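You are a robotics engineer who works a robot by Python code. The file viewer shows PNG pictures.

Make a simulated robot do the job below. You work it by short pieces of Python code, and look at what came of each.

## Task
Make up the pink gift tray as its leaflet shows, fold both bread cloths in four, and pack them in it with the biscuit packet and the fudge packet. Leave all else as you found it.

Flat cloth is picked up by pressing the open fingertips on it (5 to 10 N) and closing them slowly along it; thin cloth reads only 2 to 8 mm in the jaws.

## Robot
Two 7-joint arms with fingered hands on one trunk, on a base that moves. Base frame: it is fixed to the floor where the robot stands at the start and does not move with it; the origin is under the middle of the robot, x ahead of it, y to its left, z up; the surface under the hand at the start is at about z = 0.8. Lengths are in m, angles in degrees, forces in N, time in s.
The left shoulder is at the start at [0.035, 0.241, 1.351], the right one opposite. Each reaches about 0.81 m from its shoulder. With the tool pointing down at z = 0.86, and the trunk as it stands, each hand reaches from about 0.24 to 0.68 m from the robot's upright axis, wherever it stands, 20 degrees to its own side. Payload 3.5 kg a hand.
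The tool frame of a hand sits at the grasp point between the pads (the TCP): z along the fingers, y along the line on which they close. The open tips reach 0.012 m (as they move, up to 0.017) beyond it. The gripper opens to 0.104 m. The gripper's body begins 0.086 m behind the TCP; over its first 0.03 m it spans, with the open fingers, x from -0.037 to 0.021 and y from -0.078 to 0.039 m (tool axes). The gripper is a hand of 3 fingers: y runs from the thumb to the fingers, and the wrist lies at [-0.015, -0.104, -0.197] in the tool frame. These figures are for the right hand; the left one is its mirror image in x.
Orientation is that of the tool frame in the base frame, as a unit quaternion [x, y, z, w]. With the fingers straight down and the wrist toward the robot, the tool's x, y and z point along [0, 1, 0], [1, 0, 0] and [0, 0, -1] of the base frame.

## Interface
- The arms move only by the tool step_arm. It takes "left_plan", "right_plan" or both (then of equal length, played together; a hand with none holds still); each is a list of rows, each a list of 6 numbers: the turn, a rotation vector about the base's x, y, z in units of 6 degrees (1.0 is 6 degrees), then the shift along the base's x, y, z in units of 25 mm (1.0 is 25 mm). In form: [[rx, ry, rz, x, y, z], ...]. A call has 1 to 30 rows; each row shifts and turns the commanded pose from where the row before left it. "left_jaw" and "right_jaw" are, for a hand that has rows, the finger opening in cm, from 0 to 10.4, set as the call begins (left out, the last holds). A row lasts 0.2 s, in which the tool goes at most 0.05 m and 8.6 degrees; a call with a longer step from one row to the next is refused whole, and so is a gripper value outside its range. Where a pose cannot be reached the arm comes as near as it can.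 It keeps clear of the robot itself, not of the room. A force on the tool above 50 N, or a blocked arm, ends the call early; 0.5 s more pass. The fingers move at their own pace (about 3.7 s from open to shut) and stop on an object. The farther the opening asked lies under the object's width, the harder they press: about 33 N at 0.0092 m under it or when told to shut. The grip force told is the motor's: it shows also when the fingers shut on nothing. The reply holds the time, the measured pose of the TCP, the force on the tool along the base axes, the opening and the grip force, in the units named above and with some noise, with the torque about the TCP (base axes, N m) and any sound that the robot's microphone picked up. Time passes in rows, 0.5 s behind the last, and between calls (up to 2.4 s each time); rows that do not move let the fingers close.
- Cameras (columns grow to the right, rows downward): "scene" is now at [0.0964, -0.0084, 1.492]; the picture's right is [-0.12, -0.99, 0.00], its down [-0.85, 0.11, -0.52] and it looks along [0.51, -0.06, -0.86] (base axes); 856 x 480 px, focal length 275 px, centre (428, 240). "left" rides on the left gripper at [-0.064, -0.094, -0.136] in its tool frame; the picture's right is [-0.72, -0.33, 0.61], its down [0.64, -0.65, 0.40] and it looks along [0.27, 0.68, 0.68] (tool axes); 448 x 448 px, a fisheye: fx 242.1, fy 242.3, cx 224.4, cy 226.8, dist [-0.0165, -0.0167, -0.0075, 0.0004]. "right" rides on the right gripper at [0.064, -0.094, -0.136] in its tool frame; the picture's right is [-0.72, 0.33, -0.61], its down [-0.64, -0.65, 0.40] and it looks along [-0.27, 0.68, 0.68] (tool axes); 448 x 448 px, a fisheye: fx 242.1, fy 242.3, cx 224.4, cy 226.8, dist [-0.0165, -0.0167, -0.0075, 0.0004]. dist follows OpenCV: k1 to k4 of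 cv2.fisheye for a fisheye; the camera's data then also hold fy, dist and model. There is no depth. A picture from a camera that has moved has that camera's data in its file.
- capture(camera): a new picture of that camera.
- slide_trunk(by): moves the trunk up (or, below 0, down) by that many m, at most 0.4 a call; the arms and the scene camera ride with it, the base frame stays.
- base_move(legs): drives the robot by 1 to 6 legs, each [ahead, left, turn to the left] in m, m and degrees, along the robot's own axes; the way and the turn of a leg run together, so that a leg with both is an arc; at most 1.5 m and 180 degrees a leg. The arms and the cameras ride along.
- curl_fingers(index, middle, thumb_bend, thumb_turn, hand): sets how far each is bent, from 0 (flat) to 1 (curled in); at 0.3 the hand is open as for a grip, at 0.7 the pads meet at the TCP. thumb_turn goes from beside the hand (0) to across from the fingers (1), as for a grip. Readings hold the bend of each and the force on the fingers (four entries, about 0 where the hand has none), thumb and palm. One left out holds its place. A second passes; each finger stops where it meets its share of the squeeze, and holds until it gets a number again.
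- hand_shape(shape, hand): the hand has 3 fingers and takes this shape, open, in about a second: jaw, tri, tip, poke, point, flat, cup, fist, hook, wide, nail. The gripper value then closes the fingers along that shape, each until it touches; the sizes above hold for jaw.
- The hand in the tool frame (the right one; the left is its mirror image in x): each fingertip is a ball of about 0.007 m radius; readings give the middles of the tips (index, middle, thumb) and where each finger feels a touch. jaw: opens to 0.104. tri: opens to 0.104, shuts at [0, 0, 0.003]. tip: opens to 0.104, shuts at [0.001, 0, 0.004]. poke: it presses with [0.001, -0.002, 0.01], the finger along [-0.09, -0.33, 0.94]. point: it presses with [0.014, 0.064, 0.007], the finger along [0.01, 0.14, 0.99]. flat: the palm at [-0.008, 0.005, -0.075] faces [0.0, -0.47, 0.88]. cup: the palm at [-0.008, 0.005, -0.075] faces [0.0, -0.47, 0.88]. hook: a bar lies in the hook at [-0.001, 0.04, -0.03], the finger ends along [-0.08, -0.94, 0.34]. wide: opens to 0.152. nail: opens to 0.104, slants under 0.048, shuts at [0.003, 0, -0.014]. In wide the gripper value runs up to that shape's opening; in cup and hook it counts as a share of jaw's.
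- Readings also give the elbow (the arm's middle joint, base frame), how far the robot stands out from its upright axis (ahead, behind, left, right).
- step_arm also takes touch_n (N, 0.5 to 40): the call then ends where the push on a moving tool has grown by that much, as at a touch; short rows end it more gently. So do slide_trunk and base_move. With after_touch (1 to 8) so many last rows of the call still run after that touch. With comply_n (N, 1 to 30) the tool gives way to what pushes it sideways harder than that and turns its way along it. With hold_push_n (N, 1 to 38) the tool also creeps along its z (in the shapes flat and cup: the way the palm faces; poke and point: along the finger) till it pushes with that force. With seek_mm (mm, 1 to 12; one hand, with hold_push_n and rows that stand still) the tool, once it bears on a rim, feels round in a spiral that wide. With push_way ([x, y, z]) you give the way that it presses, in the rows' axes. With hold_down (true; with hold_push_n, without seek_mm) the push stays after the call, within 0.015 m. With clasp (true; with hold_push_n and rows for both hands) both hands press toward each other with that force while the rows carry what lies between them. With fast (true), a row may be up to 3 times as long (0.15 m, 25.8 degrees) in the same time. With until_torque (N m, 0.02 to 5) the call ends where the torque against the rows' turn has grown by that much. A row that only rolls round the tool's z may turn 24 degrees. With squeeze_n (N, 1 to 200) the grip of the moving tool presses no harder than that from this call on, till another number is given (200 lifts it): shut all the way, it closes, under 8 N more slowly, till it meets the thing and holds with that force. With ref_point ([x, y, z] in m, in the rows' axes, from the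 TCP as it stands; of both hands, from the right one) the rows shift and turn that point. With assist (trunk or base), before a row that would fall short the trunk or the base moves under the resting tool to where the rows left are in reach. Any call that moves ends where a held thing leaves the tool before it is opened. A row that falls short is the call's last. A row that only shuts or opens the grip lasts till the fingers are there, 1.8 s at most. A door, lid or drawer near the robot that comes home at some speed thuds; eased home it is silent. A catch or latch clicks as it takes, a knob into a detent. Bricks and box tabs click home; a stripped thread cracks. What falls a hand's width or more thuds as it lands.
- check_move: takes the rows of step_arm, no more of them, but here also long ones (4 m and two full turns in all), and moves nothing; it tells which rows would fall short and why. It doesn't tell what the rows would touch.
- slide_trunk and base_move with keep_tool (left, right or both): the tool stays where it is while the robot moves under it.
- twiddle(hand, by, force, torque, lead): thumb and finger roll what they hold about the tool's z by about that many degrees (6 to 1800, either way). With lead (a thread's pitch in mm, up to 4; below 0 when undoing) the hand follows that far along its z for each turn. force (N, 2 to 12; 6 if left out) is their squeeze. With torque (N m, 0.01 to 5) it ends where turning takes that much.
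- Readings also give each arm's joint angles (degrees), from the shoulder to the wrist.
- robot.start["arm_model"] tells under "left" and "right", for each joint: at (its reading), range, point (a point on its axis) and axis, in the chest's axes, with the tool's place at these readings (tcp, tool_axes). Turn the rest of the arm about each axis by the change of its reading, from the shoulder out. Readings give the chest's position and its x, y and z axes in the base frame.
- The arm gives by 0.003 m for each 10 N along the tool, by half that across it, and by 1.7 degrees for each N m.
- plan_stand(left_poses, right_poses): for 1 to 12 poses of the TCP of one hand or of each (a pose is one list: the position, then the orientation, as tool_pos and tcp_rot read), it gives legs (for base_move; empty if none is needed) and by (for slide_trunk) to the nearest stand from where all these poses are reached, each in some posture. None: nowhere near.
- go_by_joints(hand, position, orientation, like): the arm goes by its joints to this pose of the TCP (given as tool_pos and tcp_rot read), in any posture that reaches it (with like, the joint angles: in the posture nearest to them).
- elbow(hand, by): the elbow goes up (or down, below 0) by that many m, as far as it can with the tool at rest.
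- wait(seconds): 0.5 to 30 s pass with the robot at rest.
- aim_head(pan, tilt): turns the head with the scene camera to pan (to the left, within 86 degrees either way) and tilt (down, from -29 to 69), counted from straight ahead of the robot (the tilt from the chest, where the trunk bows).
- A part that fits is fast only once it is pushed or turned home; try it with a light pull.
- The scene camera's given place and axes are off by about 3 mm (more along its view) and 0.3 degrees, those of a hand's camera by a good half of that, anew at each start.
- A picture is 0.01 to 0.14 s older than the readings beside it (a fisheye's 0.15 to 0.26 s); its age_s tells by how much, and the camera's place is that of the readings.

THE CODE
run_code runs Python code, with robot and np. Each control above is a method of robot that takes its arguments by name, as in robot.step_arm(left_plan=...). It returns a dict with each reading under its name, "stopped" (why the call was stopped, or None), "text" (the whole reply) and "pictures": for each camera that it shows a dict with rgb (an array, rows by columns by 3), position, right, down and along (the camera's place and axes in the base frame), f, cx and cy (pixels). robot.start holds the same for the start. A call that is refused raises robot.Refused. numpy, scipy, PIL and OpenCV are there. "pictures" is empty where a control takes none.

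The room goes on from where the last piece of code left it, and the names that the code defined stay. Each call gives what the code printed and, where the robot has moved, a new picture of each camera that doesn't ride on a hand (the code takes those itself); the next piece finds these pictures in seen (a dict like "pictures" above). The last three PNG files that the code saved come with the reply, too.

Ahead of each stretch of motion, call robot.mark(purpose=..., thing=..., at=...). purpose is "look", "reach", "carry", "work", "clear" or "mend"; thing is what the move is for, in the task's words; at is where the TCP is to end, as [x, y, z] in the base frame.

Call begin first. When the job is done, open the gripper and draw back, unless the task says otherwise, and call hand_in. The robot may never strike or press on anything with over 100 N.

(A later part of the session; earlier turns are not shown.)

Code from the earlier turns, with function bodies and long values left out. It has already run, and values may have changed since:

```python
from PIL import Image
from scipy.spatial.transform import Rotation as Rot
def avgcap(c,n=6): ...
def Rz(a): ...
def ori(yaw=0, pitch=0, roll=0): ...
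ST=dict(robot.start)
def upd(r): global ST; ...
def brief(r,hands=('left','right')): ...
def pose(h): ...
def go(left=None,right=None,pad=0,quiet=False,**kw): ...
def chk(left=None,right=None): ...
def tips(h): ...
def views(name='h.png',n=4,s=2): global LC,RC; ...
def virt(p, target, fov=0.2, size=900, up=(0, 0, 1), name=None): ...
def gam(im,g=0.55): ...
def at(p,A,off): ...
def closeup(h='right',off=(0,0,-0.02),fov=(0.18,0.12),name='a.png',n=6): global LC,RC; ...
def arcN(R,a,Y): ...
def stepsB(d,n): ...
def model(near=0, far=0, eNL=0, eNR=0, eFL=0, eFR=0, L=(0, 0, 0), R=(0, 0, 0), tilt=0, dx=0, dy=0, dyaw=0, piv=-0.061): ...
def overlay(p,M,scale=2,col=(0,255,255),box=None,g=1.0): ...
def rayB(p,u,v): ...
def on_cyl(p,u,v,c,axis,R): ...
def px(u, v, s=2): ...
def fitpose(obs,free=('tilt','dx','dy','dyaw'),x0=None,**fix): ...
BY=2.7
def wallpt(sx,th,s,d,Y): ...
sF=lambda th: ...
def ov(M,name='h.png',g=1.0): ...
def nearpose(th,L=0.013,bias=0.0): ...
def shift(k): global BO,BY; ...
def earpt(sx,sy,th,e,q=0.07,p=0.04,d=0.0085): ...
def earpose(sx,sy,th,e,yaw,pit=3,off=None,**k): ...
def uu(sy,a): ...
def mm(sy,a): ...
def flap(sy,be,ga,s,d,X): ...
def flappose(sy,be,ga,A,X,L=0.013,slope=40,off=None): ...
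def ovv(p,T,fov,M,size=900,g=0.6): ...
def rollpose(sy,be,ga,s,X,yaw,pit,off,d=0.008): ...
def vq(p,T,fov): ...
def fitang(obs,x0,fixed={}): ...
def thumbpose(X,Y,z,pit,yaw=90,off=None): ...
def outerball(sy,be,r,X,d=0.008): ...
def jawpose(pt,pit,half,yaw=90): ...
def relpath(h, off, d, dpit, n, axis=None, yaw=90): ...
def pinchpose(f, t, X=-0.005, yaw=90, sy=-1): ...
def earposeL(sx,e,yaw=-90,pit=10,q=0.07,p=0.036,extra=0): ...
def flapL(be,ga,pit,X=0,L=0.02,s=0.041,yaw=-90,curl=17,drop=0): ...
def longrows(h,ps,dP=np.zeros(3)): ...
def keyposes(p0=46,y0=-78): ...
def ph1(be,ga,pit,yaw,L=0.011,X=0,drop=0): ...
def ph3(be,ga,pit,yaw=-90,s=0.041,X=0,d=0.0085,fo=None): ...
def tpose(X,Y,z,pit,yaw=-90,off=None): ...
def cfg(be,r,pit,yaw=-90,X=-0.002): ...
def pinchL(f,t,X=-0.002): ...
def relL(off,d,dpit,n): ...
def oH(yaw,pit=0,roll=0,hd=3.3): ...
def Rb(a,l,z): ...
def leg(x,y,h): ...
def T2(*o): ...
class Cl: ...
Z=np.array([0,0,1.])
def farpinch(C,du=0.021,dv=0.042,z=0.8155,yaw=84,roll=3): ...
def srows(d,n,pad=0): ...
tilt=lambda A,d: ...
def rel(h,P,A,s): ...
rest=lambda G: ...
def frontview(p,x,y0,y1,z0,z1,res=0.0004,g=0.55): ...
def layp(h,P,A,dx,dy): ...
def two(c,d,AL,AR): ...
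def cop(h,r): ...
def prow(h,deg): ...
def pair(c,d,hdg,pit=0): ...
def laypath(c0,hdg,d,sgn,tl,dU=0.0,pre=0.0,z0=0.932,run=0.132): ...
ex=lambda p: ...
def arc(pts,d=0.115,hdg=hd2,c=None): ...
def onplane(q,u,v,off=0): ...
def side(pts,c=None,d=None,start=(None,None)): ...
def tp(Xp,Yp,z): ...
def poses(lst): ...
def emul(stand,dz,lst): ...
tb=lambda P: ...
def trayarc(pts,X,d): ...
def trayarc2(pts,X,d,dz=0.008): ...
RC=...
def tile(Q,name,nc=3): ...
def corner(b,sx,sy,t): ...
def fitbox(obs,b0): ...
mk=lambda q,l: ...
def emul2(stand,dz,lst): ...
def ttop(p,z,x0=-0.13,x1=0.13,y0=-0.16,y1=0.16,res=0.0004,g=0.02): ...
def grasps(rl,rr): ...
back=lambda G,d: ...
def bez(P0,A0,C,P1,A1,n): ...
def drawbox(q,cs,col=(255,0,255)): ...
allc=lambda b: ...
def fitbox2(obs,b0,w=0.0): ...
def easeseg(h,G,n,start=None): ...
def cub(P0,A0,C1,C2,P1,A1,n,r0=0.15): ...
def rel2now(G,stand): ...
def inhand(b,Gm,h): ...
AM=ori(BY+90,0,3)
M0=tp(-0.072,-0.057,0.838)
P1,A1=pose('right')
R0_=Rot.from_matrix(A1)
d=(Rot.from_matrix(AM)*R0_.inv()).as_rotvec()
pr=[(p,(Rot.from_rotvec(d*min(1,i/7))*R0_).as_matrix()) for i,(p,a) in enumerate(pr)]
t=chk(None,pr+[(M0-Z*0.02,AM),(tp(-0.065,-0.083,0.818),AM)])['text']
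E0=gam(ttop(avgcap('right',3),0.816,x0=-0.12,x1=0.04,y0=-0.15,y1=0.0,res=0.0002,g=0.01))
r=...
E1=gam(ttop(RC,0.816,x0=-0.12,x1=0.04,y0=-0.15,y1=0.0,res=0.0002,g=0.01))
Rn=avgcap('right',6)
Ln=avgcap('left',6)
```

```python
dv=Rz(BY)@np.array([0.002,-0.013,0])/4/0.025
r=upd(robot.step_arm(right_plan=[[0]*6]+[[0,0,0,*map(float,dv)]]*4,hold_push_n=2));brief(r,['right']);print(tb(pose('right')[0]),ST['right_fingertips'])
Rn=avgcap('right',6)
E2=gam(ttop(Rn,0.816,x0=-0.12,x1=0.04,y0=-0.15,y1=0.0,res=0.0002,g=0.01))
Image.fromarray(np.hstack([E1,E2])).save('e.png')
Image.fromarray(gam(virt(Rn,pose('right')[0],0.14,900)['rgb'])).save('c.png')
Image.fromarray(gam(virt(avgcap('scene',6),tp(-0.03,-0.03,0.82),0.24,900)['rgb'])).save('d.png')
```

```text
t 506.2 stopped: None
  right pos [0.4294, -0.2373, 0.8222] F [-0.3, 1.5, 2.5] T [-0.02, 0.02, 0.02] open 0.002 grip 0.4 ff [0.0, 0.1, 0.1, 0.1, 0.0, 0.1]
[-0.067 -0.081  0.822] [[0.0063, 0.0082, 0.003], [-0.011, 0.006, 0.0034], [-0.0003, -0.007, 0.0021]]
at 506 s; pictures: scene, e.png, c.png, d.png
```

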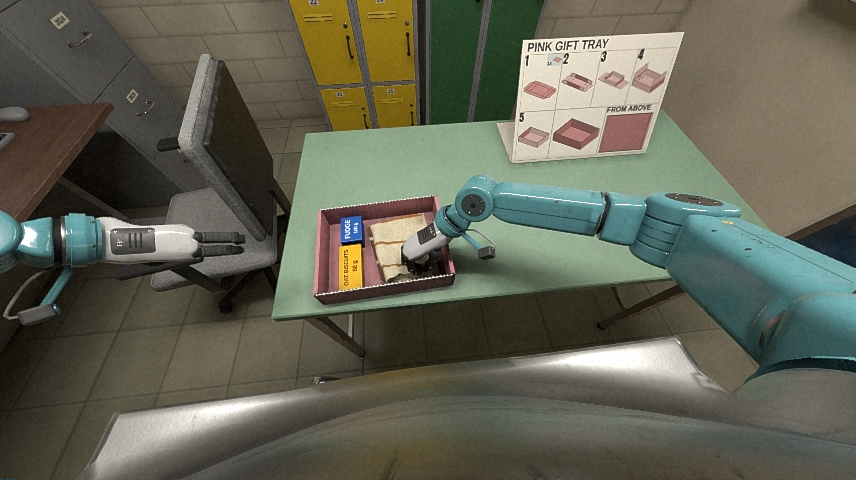

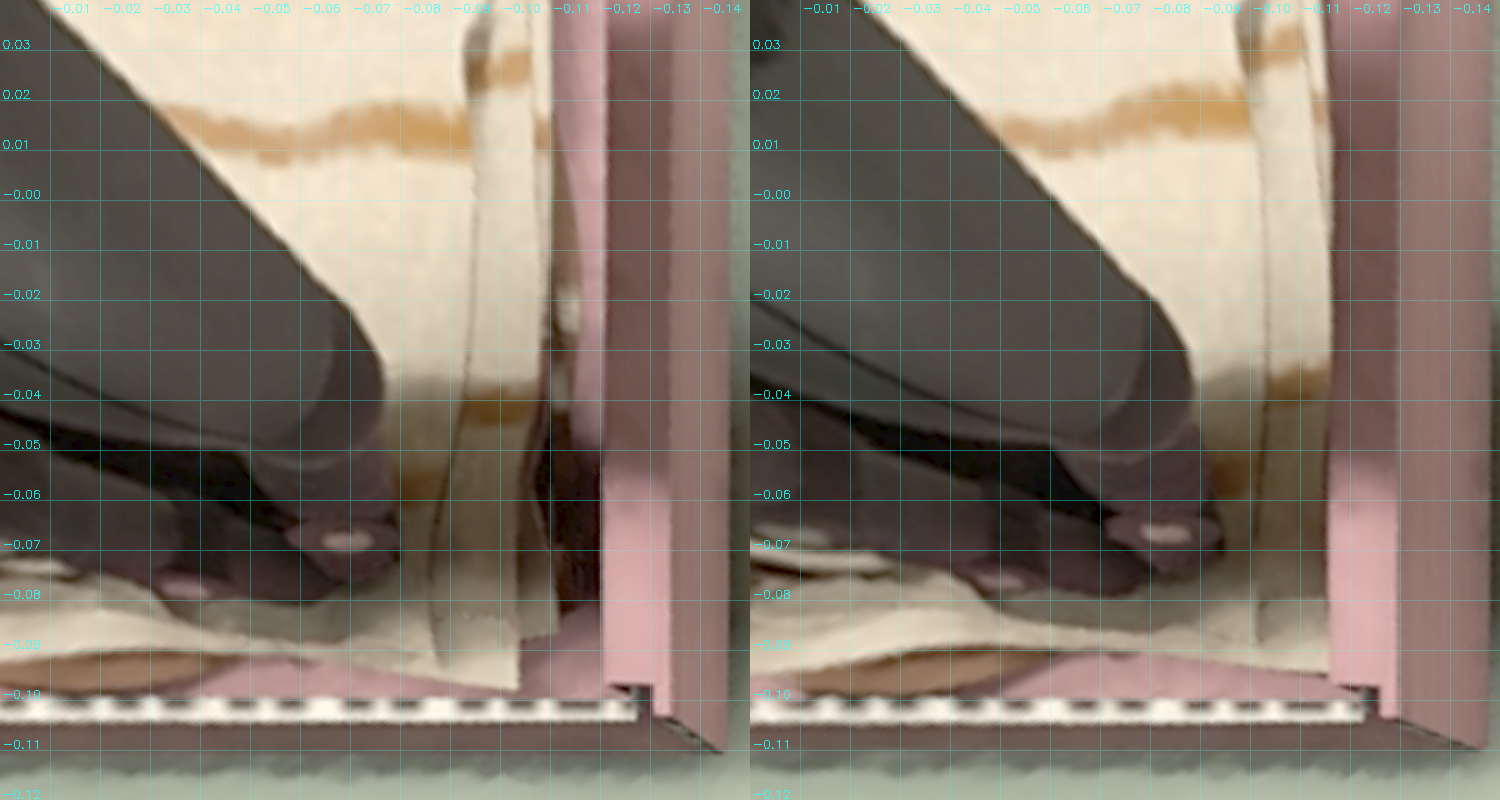

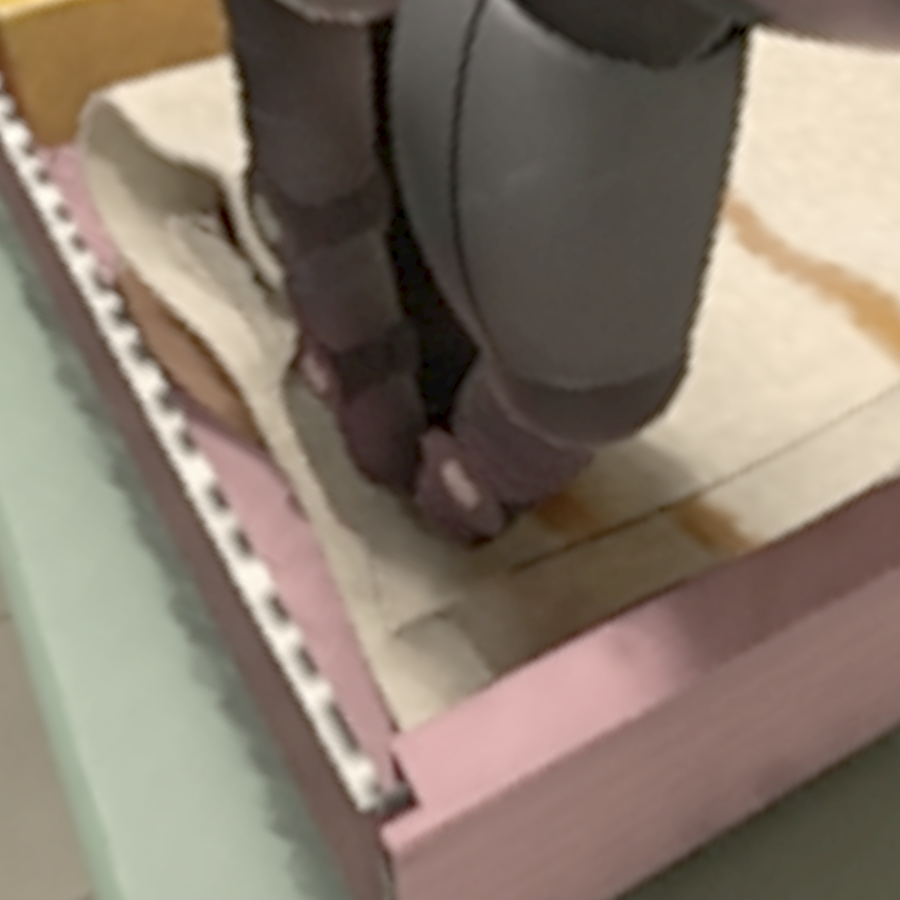

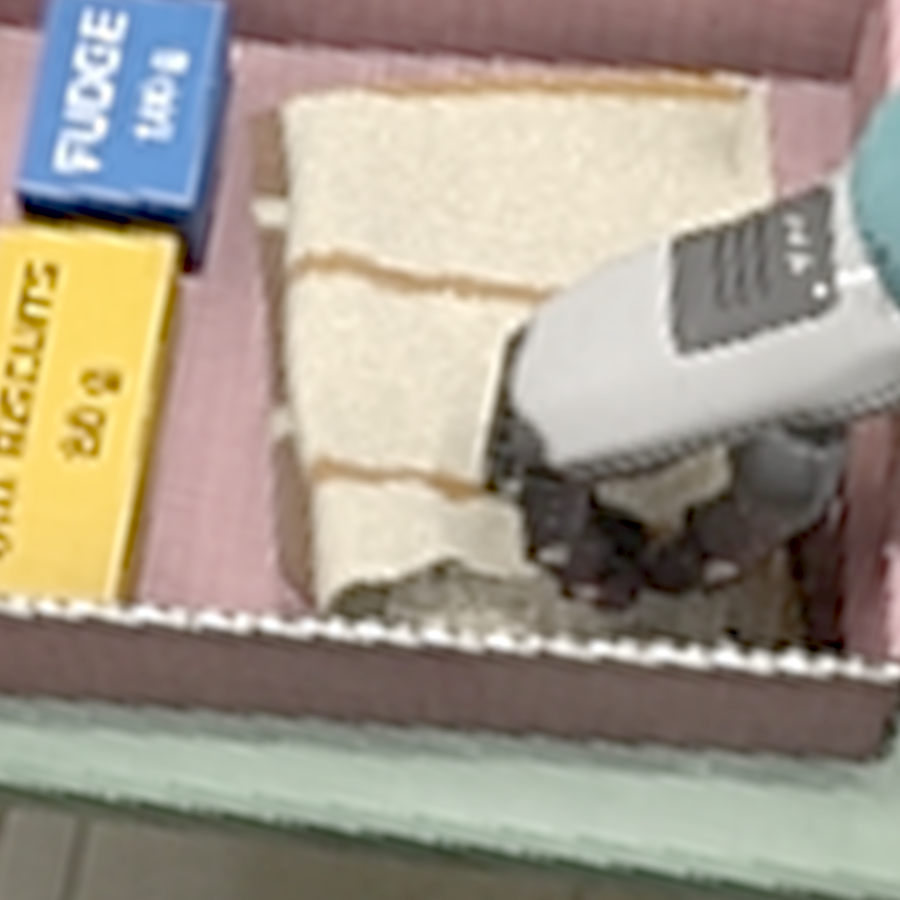

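```python
P1,A1=pose('right');END_R=np.array([0.46,-0.27,0.99])
robot.mark(purpose='clear',thing='cream bread cloth',at=list(map(float,END_R)))
r=go(None,easeseg('right',(P1+Z*0.06,A1),4))
Rn=avgcap('right',4)
Image.fromarray(gam(virt(Rn,tp(-0.04,-0.06,0.83),0.22,900)['rgb'])).save('c.png')
```

```text
t 507.4 stopped: None
  right pos [0.4294, -0.2383, 0.8814] F [0.4, 0.0, -0.7] T [0.06, 0.08, 0.01] open 0.007 grip 0.1 ff [0.1, 0.0, 0.0, 0.0, 0.0, 0.0]
at 507 s; pictures: scene, c.png
```

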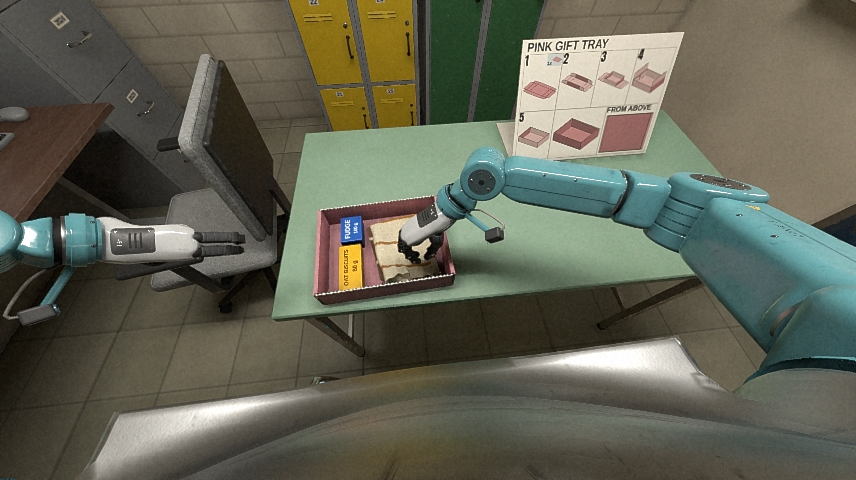

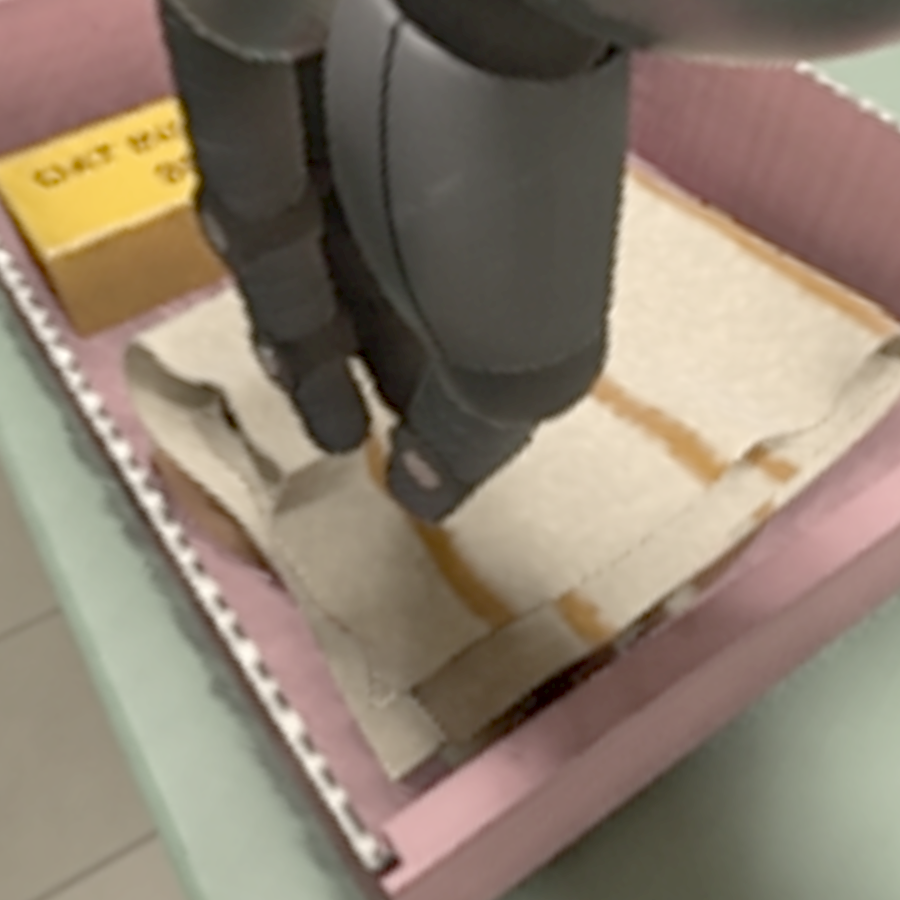

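```python
P1,A1=pose('right');END_R=tp(0.03,-0.085,1.01)
pr=cub(P1,A1,P1+Z*0.06,END_R+[-0.04,0,-0.02],END_R,A1,8)
t=chk(None,pr)['text']
if 'every row' in t:
    robot.mark(purpose='clear',thing='cream bread cloth',at=list(map(float,END_R)))
    r=go(None,pr,right_jaw=6.0)
Rf=avgcap('right',6);Sf=avgcap('scene',6)
Image.fromarray(gam(virt(Rf,tp(0,-0.01,0.83),0.36,1000)['rgb'])).save('c.png')
Image.fromarray(gam(virt(Sf,tp(0,0,0.83),0.38,900)['rgb'])).save('d.png')
Image.fromarray(ttop(Rf,0.816,res=0.0003)).save('e.png')
```

```text
every row is in reach
right fingertips at the last pose, as now bent (base frame): [[0.519, -0.22, 1.006], [0.535, -0.218, 1.005], [0.527, -0.24, 1.007]]
t 509.4 stopped: None
  right pos [0.5255, -0.2286, 1.0106] F [-0.2, 0.3, -0.6] T [-0.02, 0.0, -0.02] open 0.0574 grip 0.0 ff [0.0, 0.0, 0.1, 0.0, 0.0, 0.0]
at 509 s; pictures: scene, c.png, d.png, e.png
```

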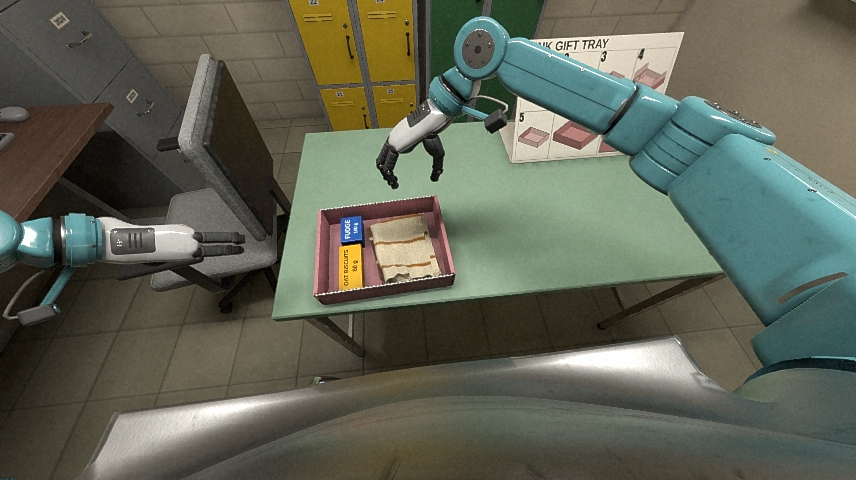

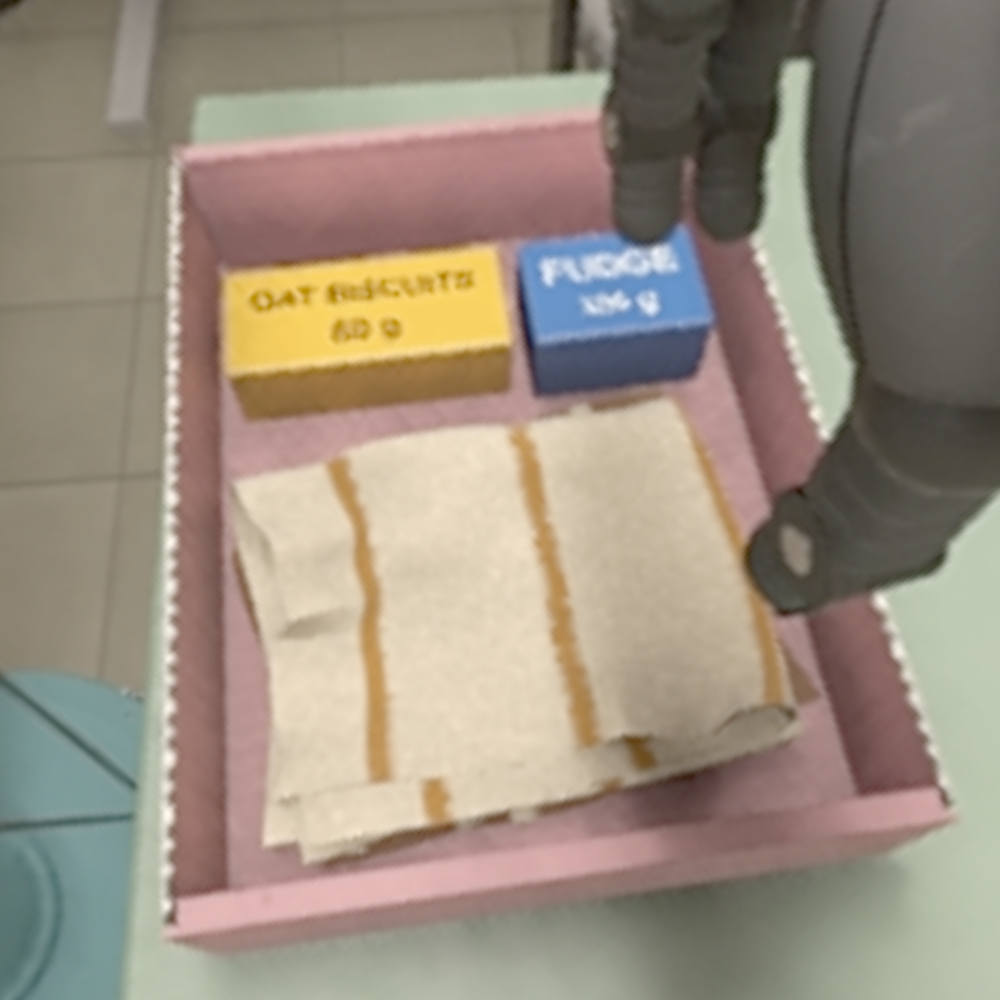

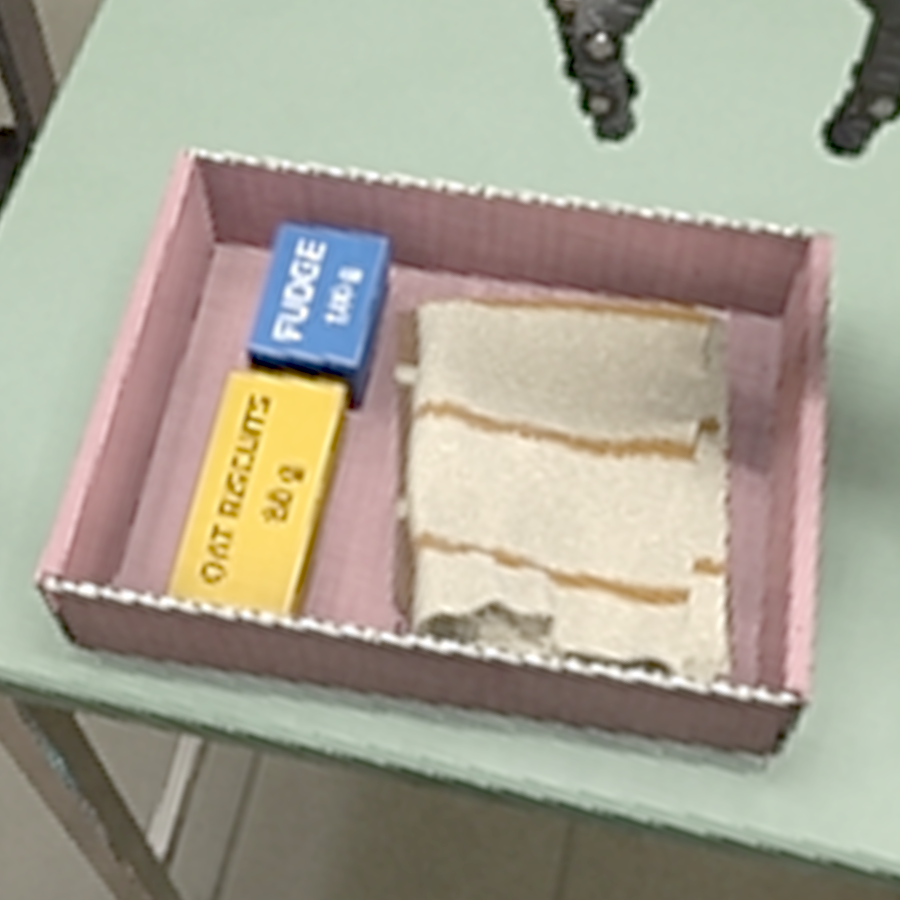

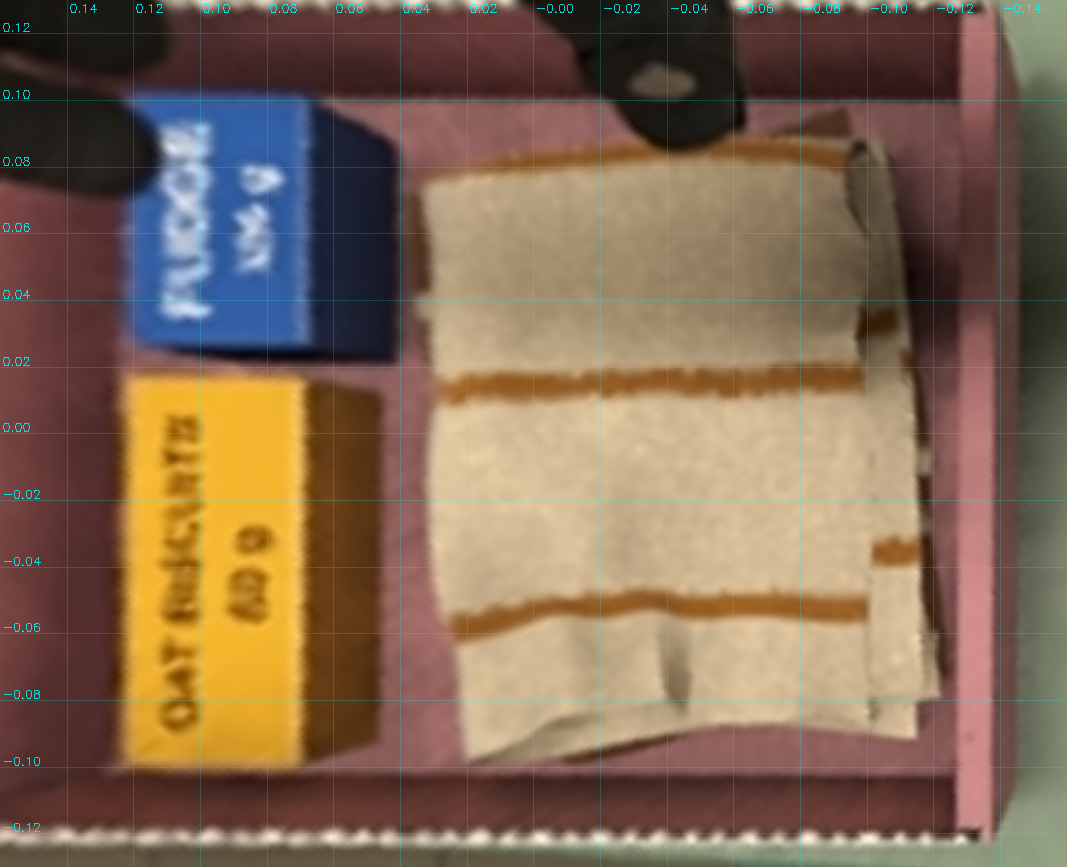

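Request:
hand_in()

```text
Handed in.
```

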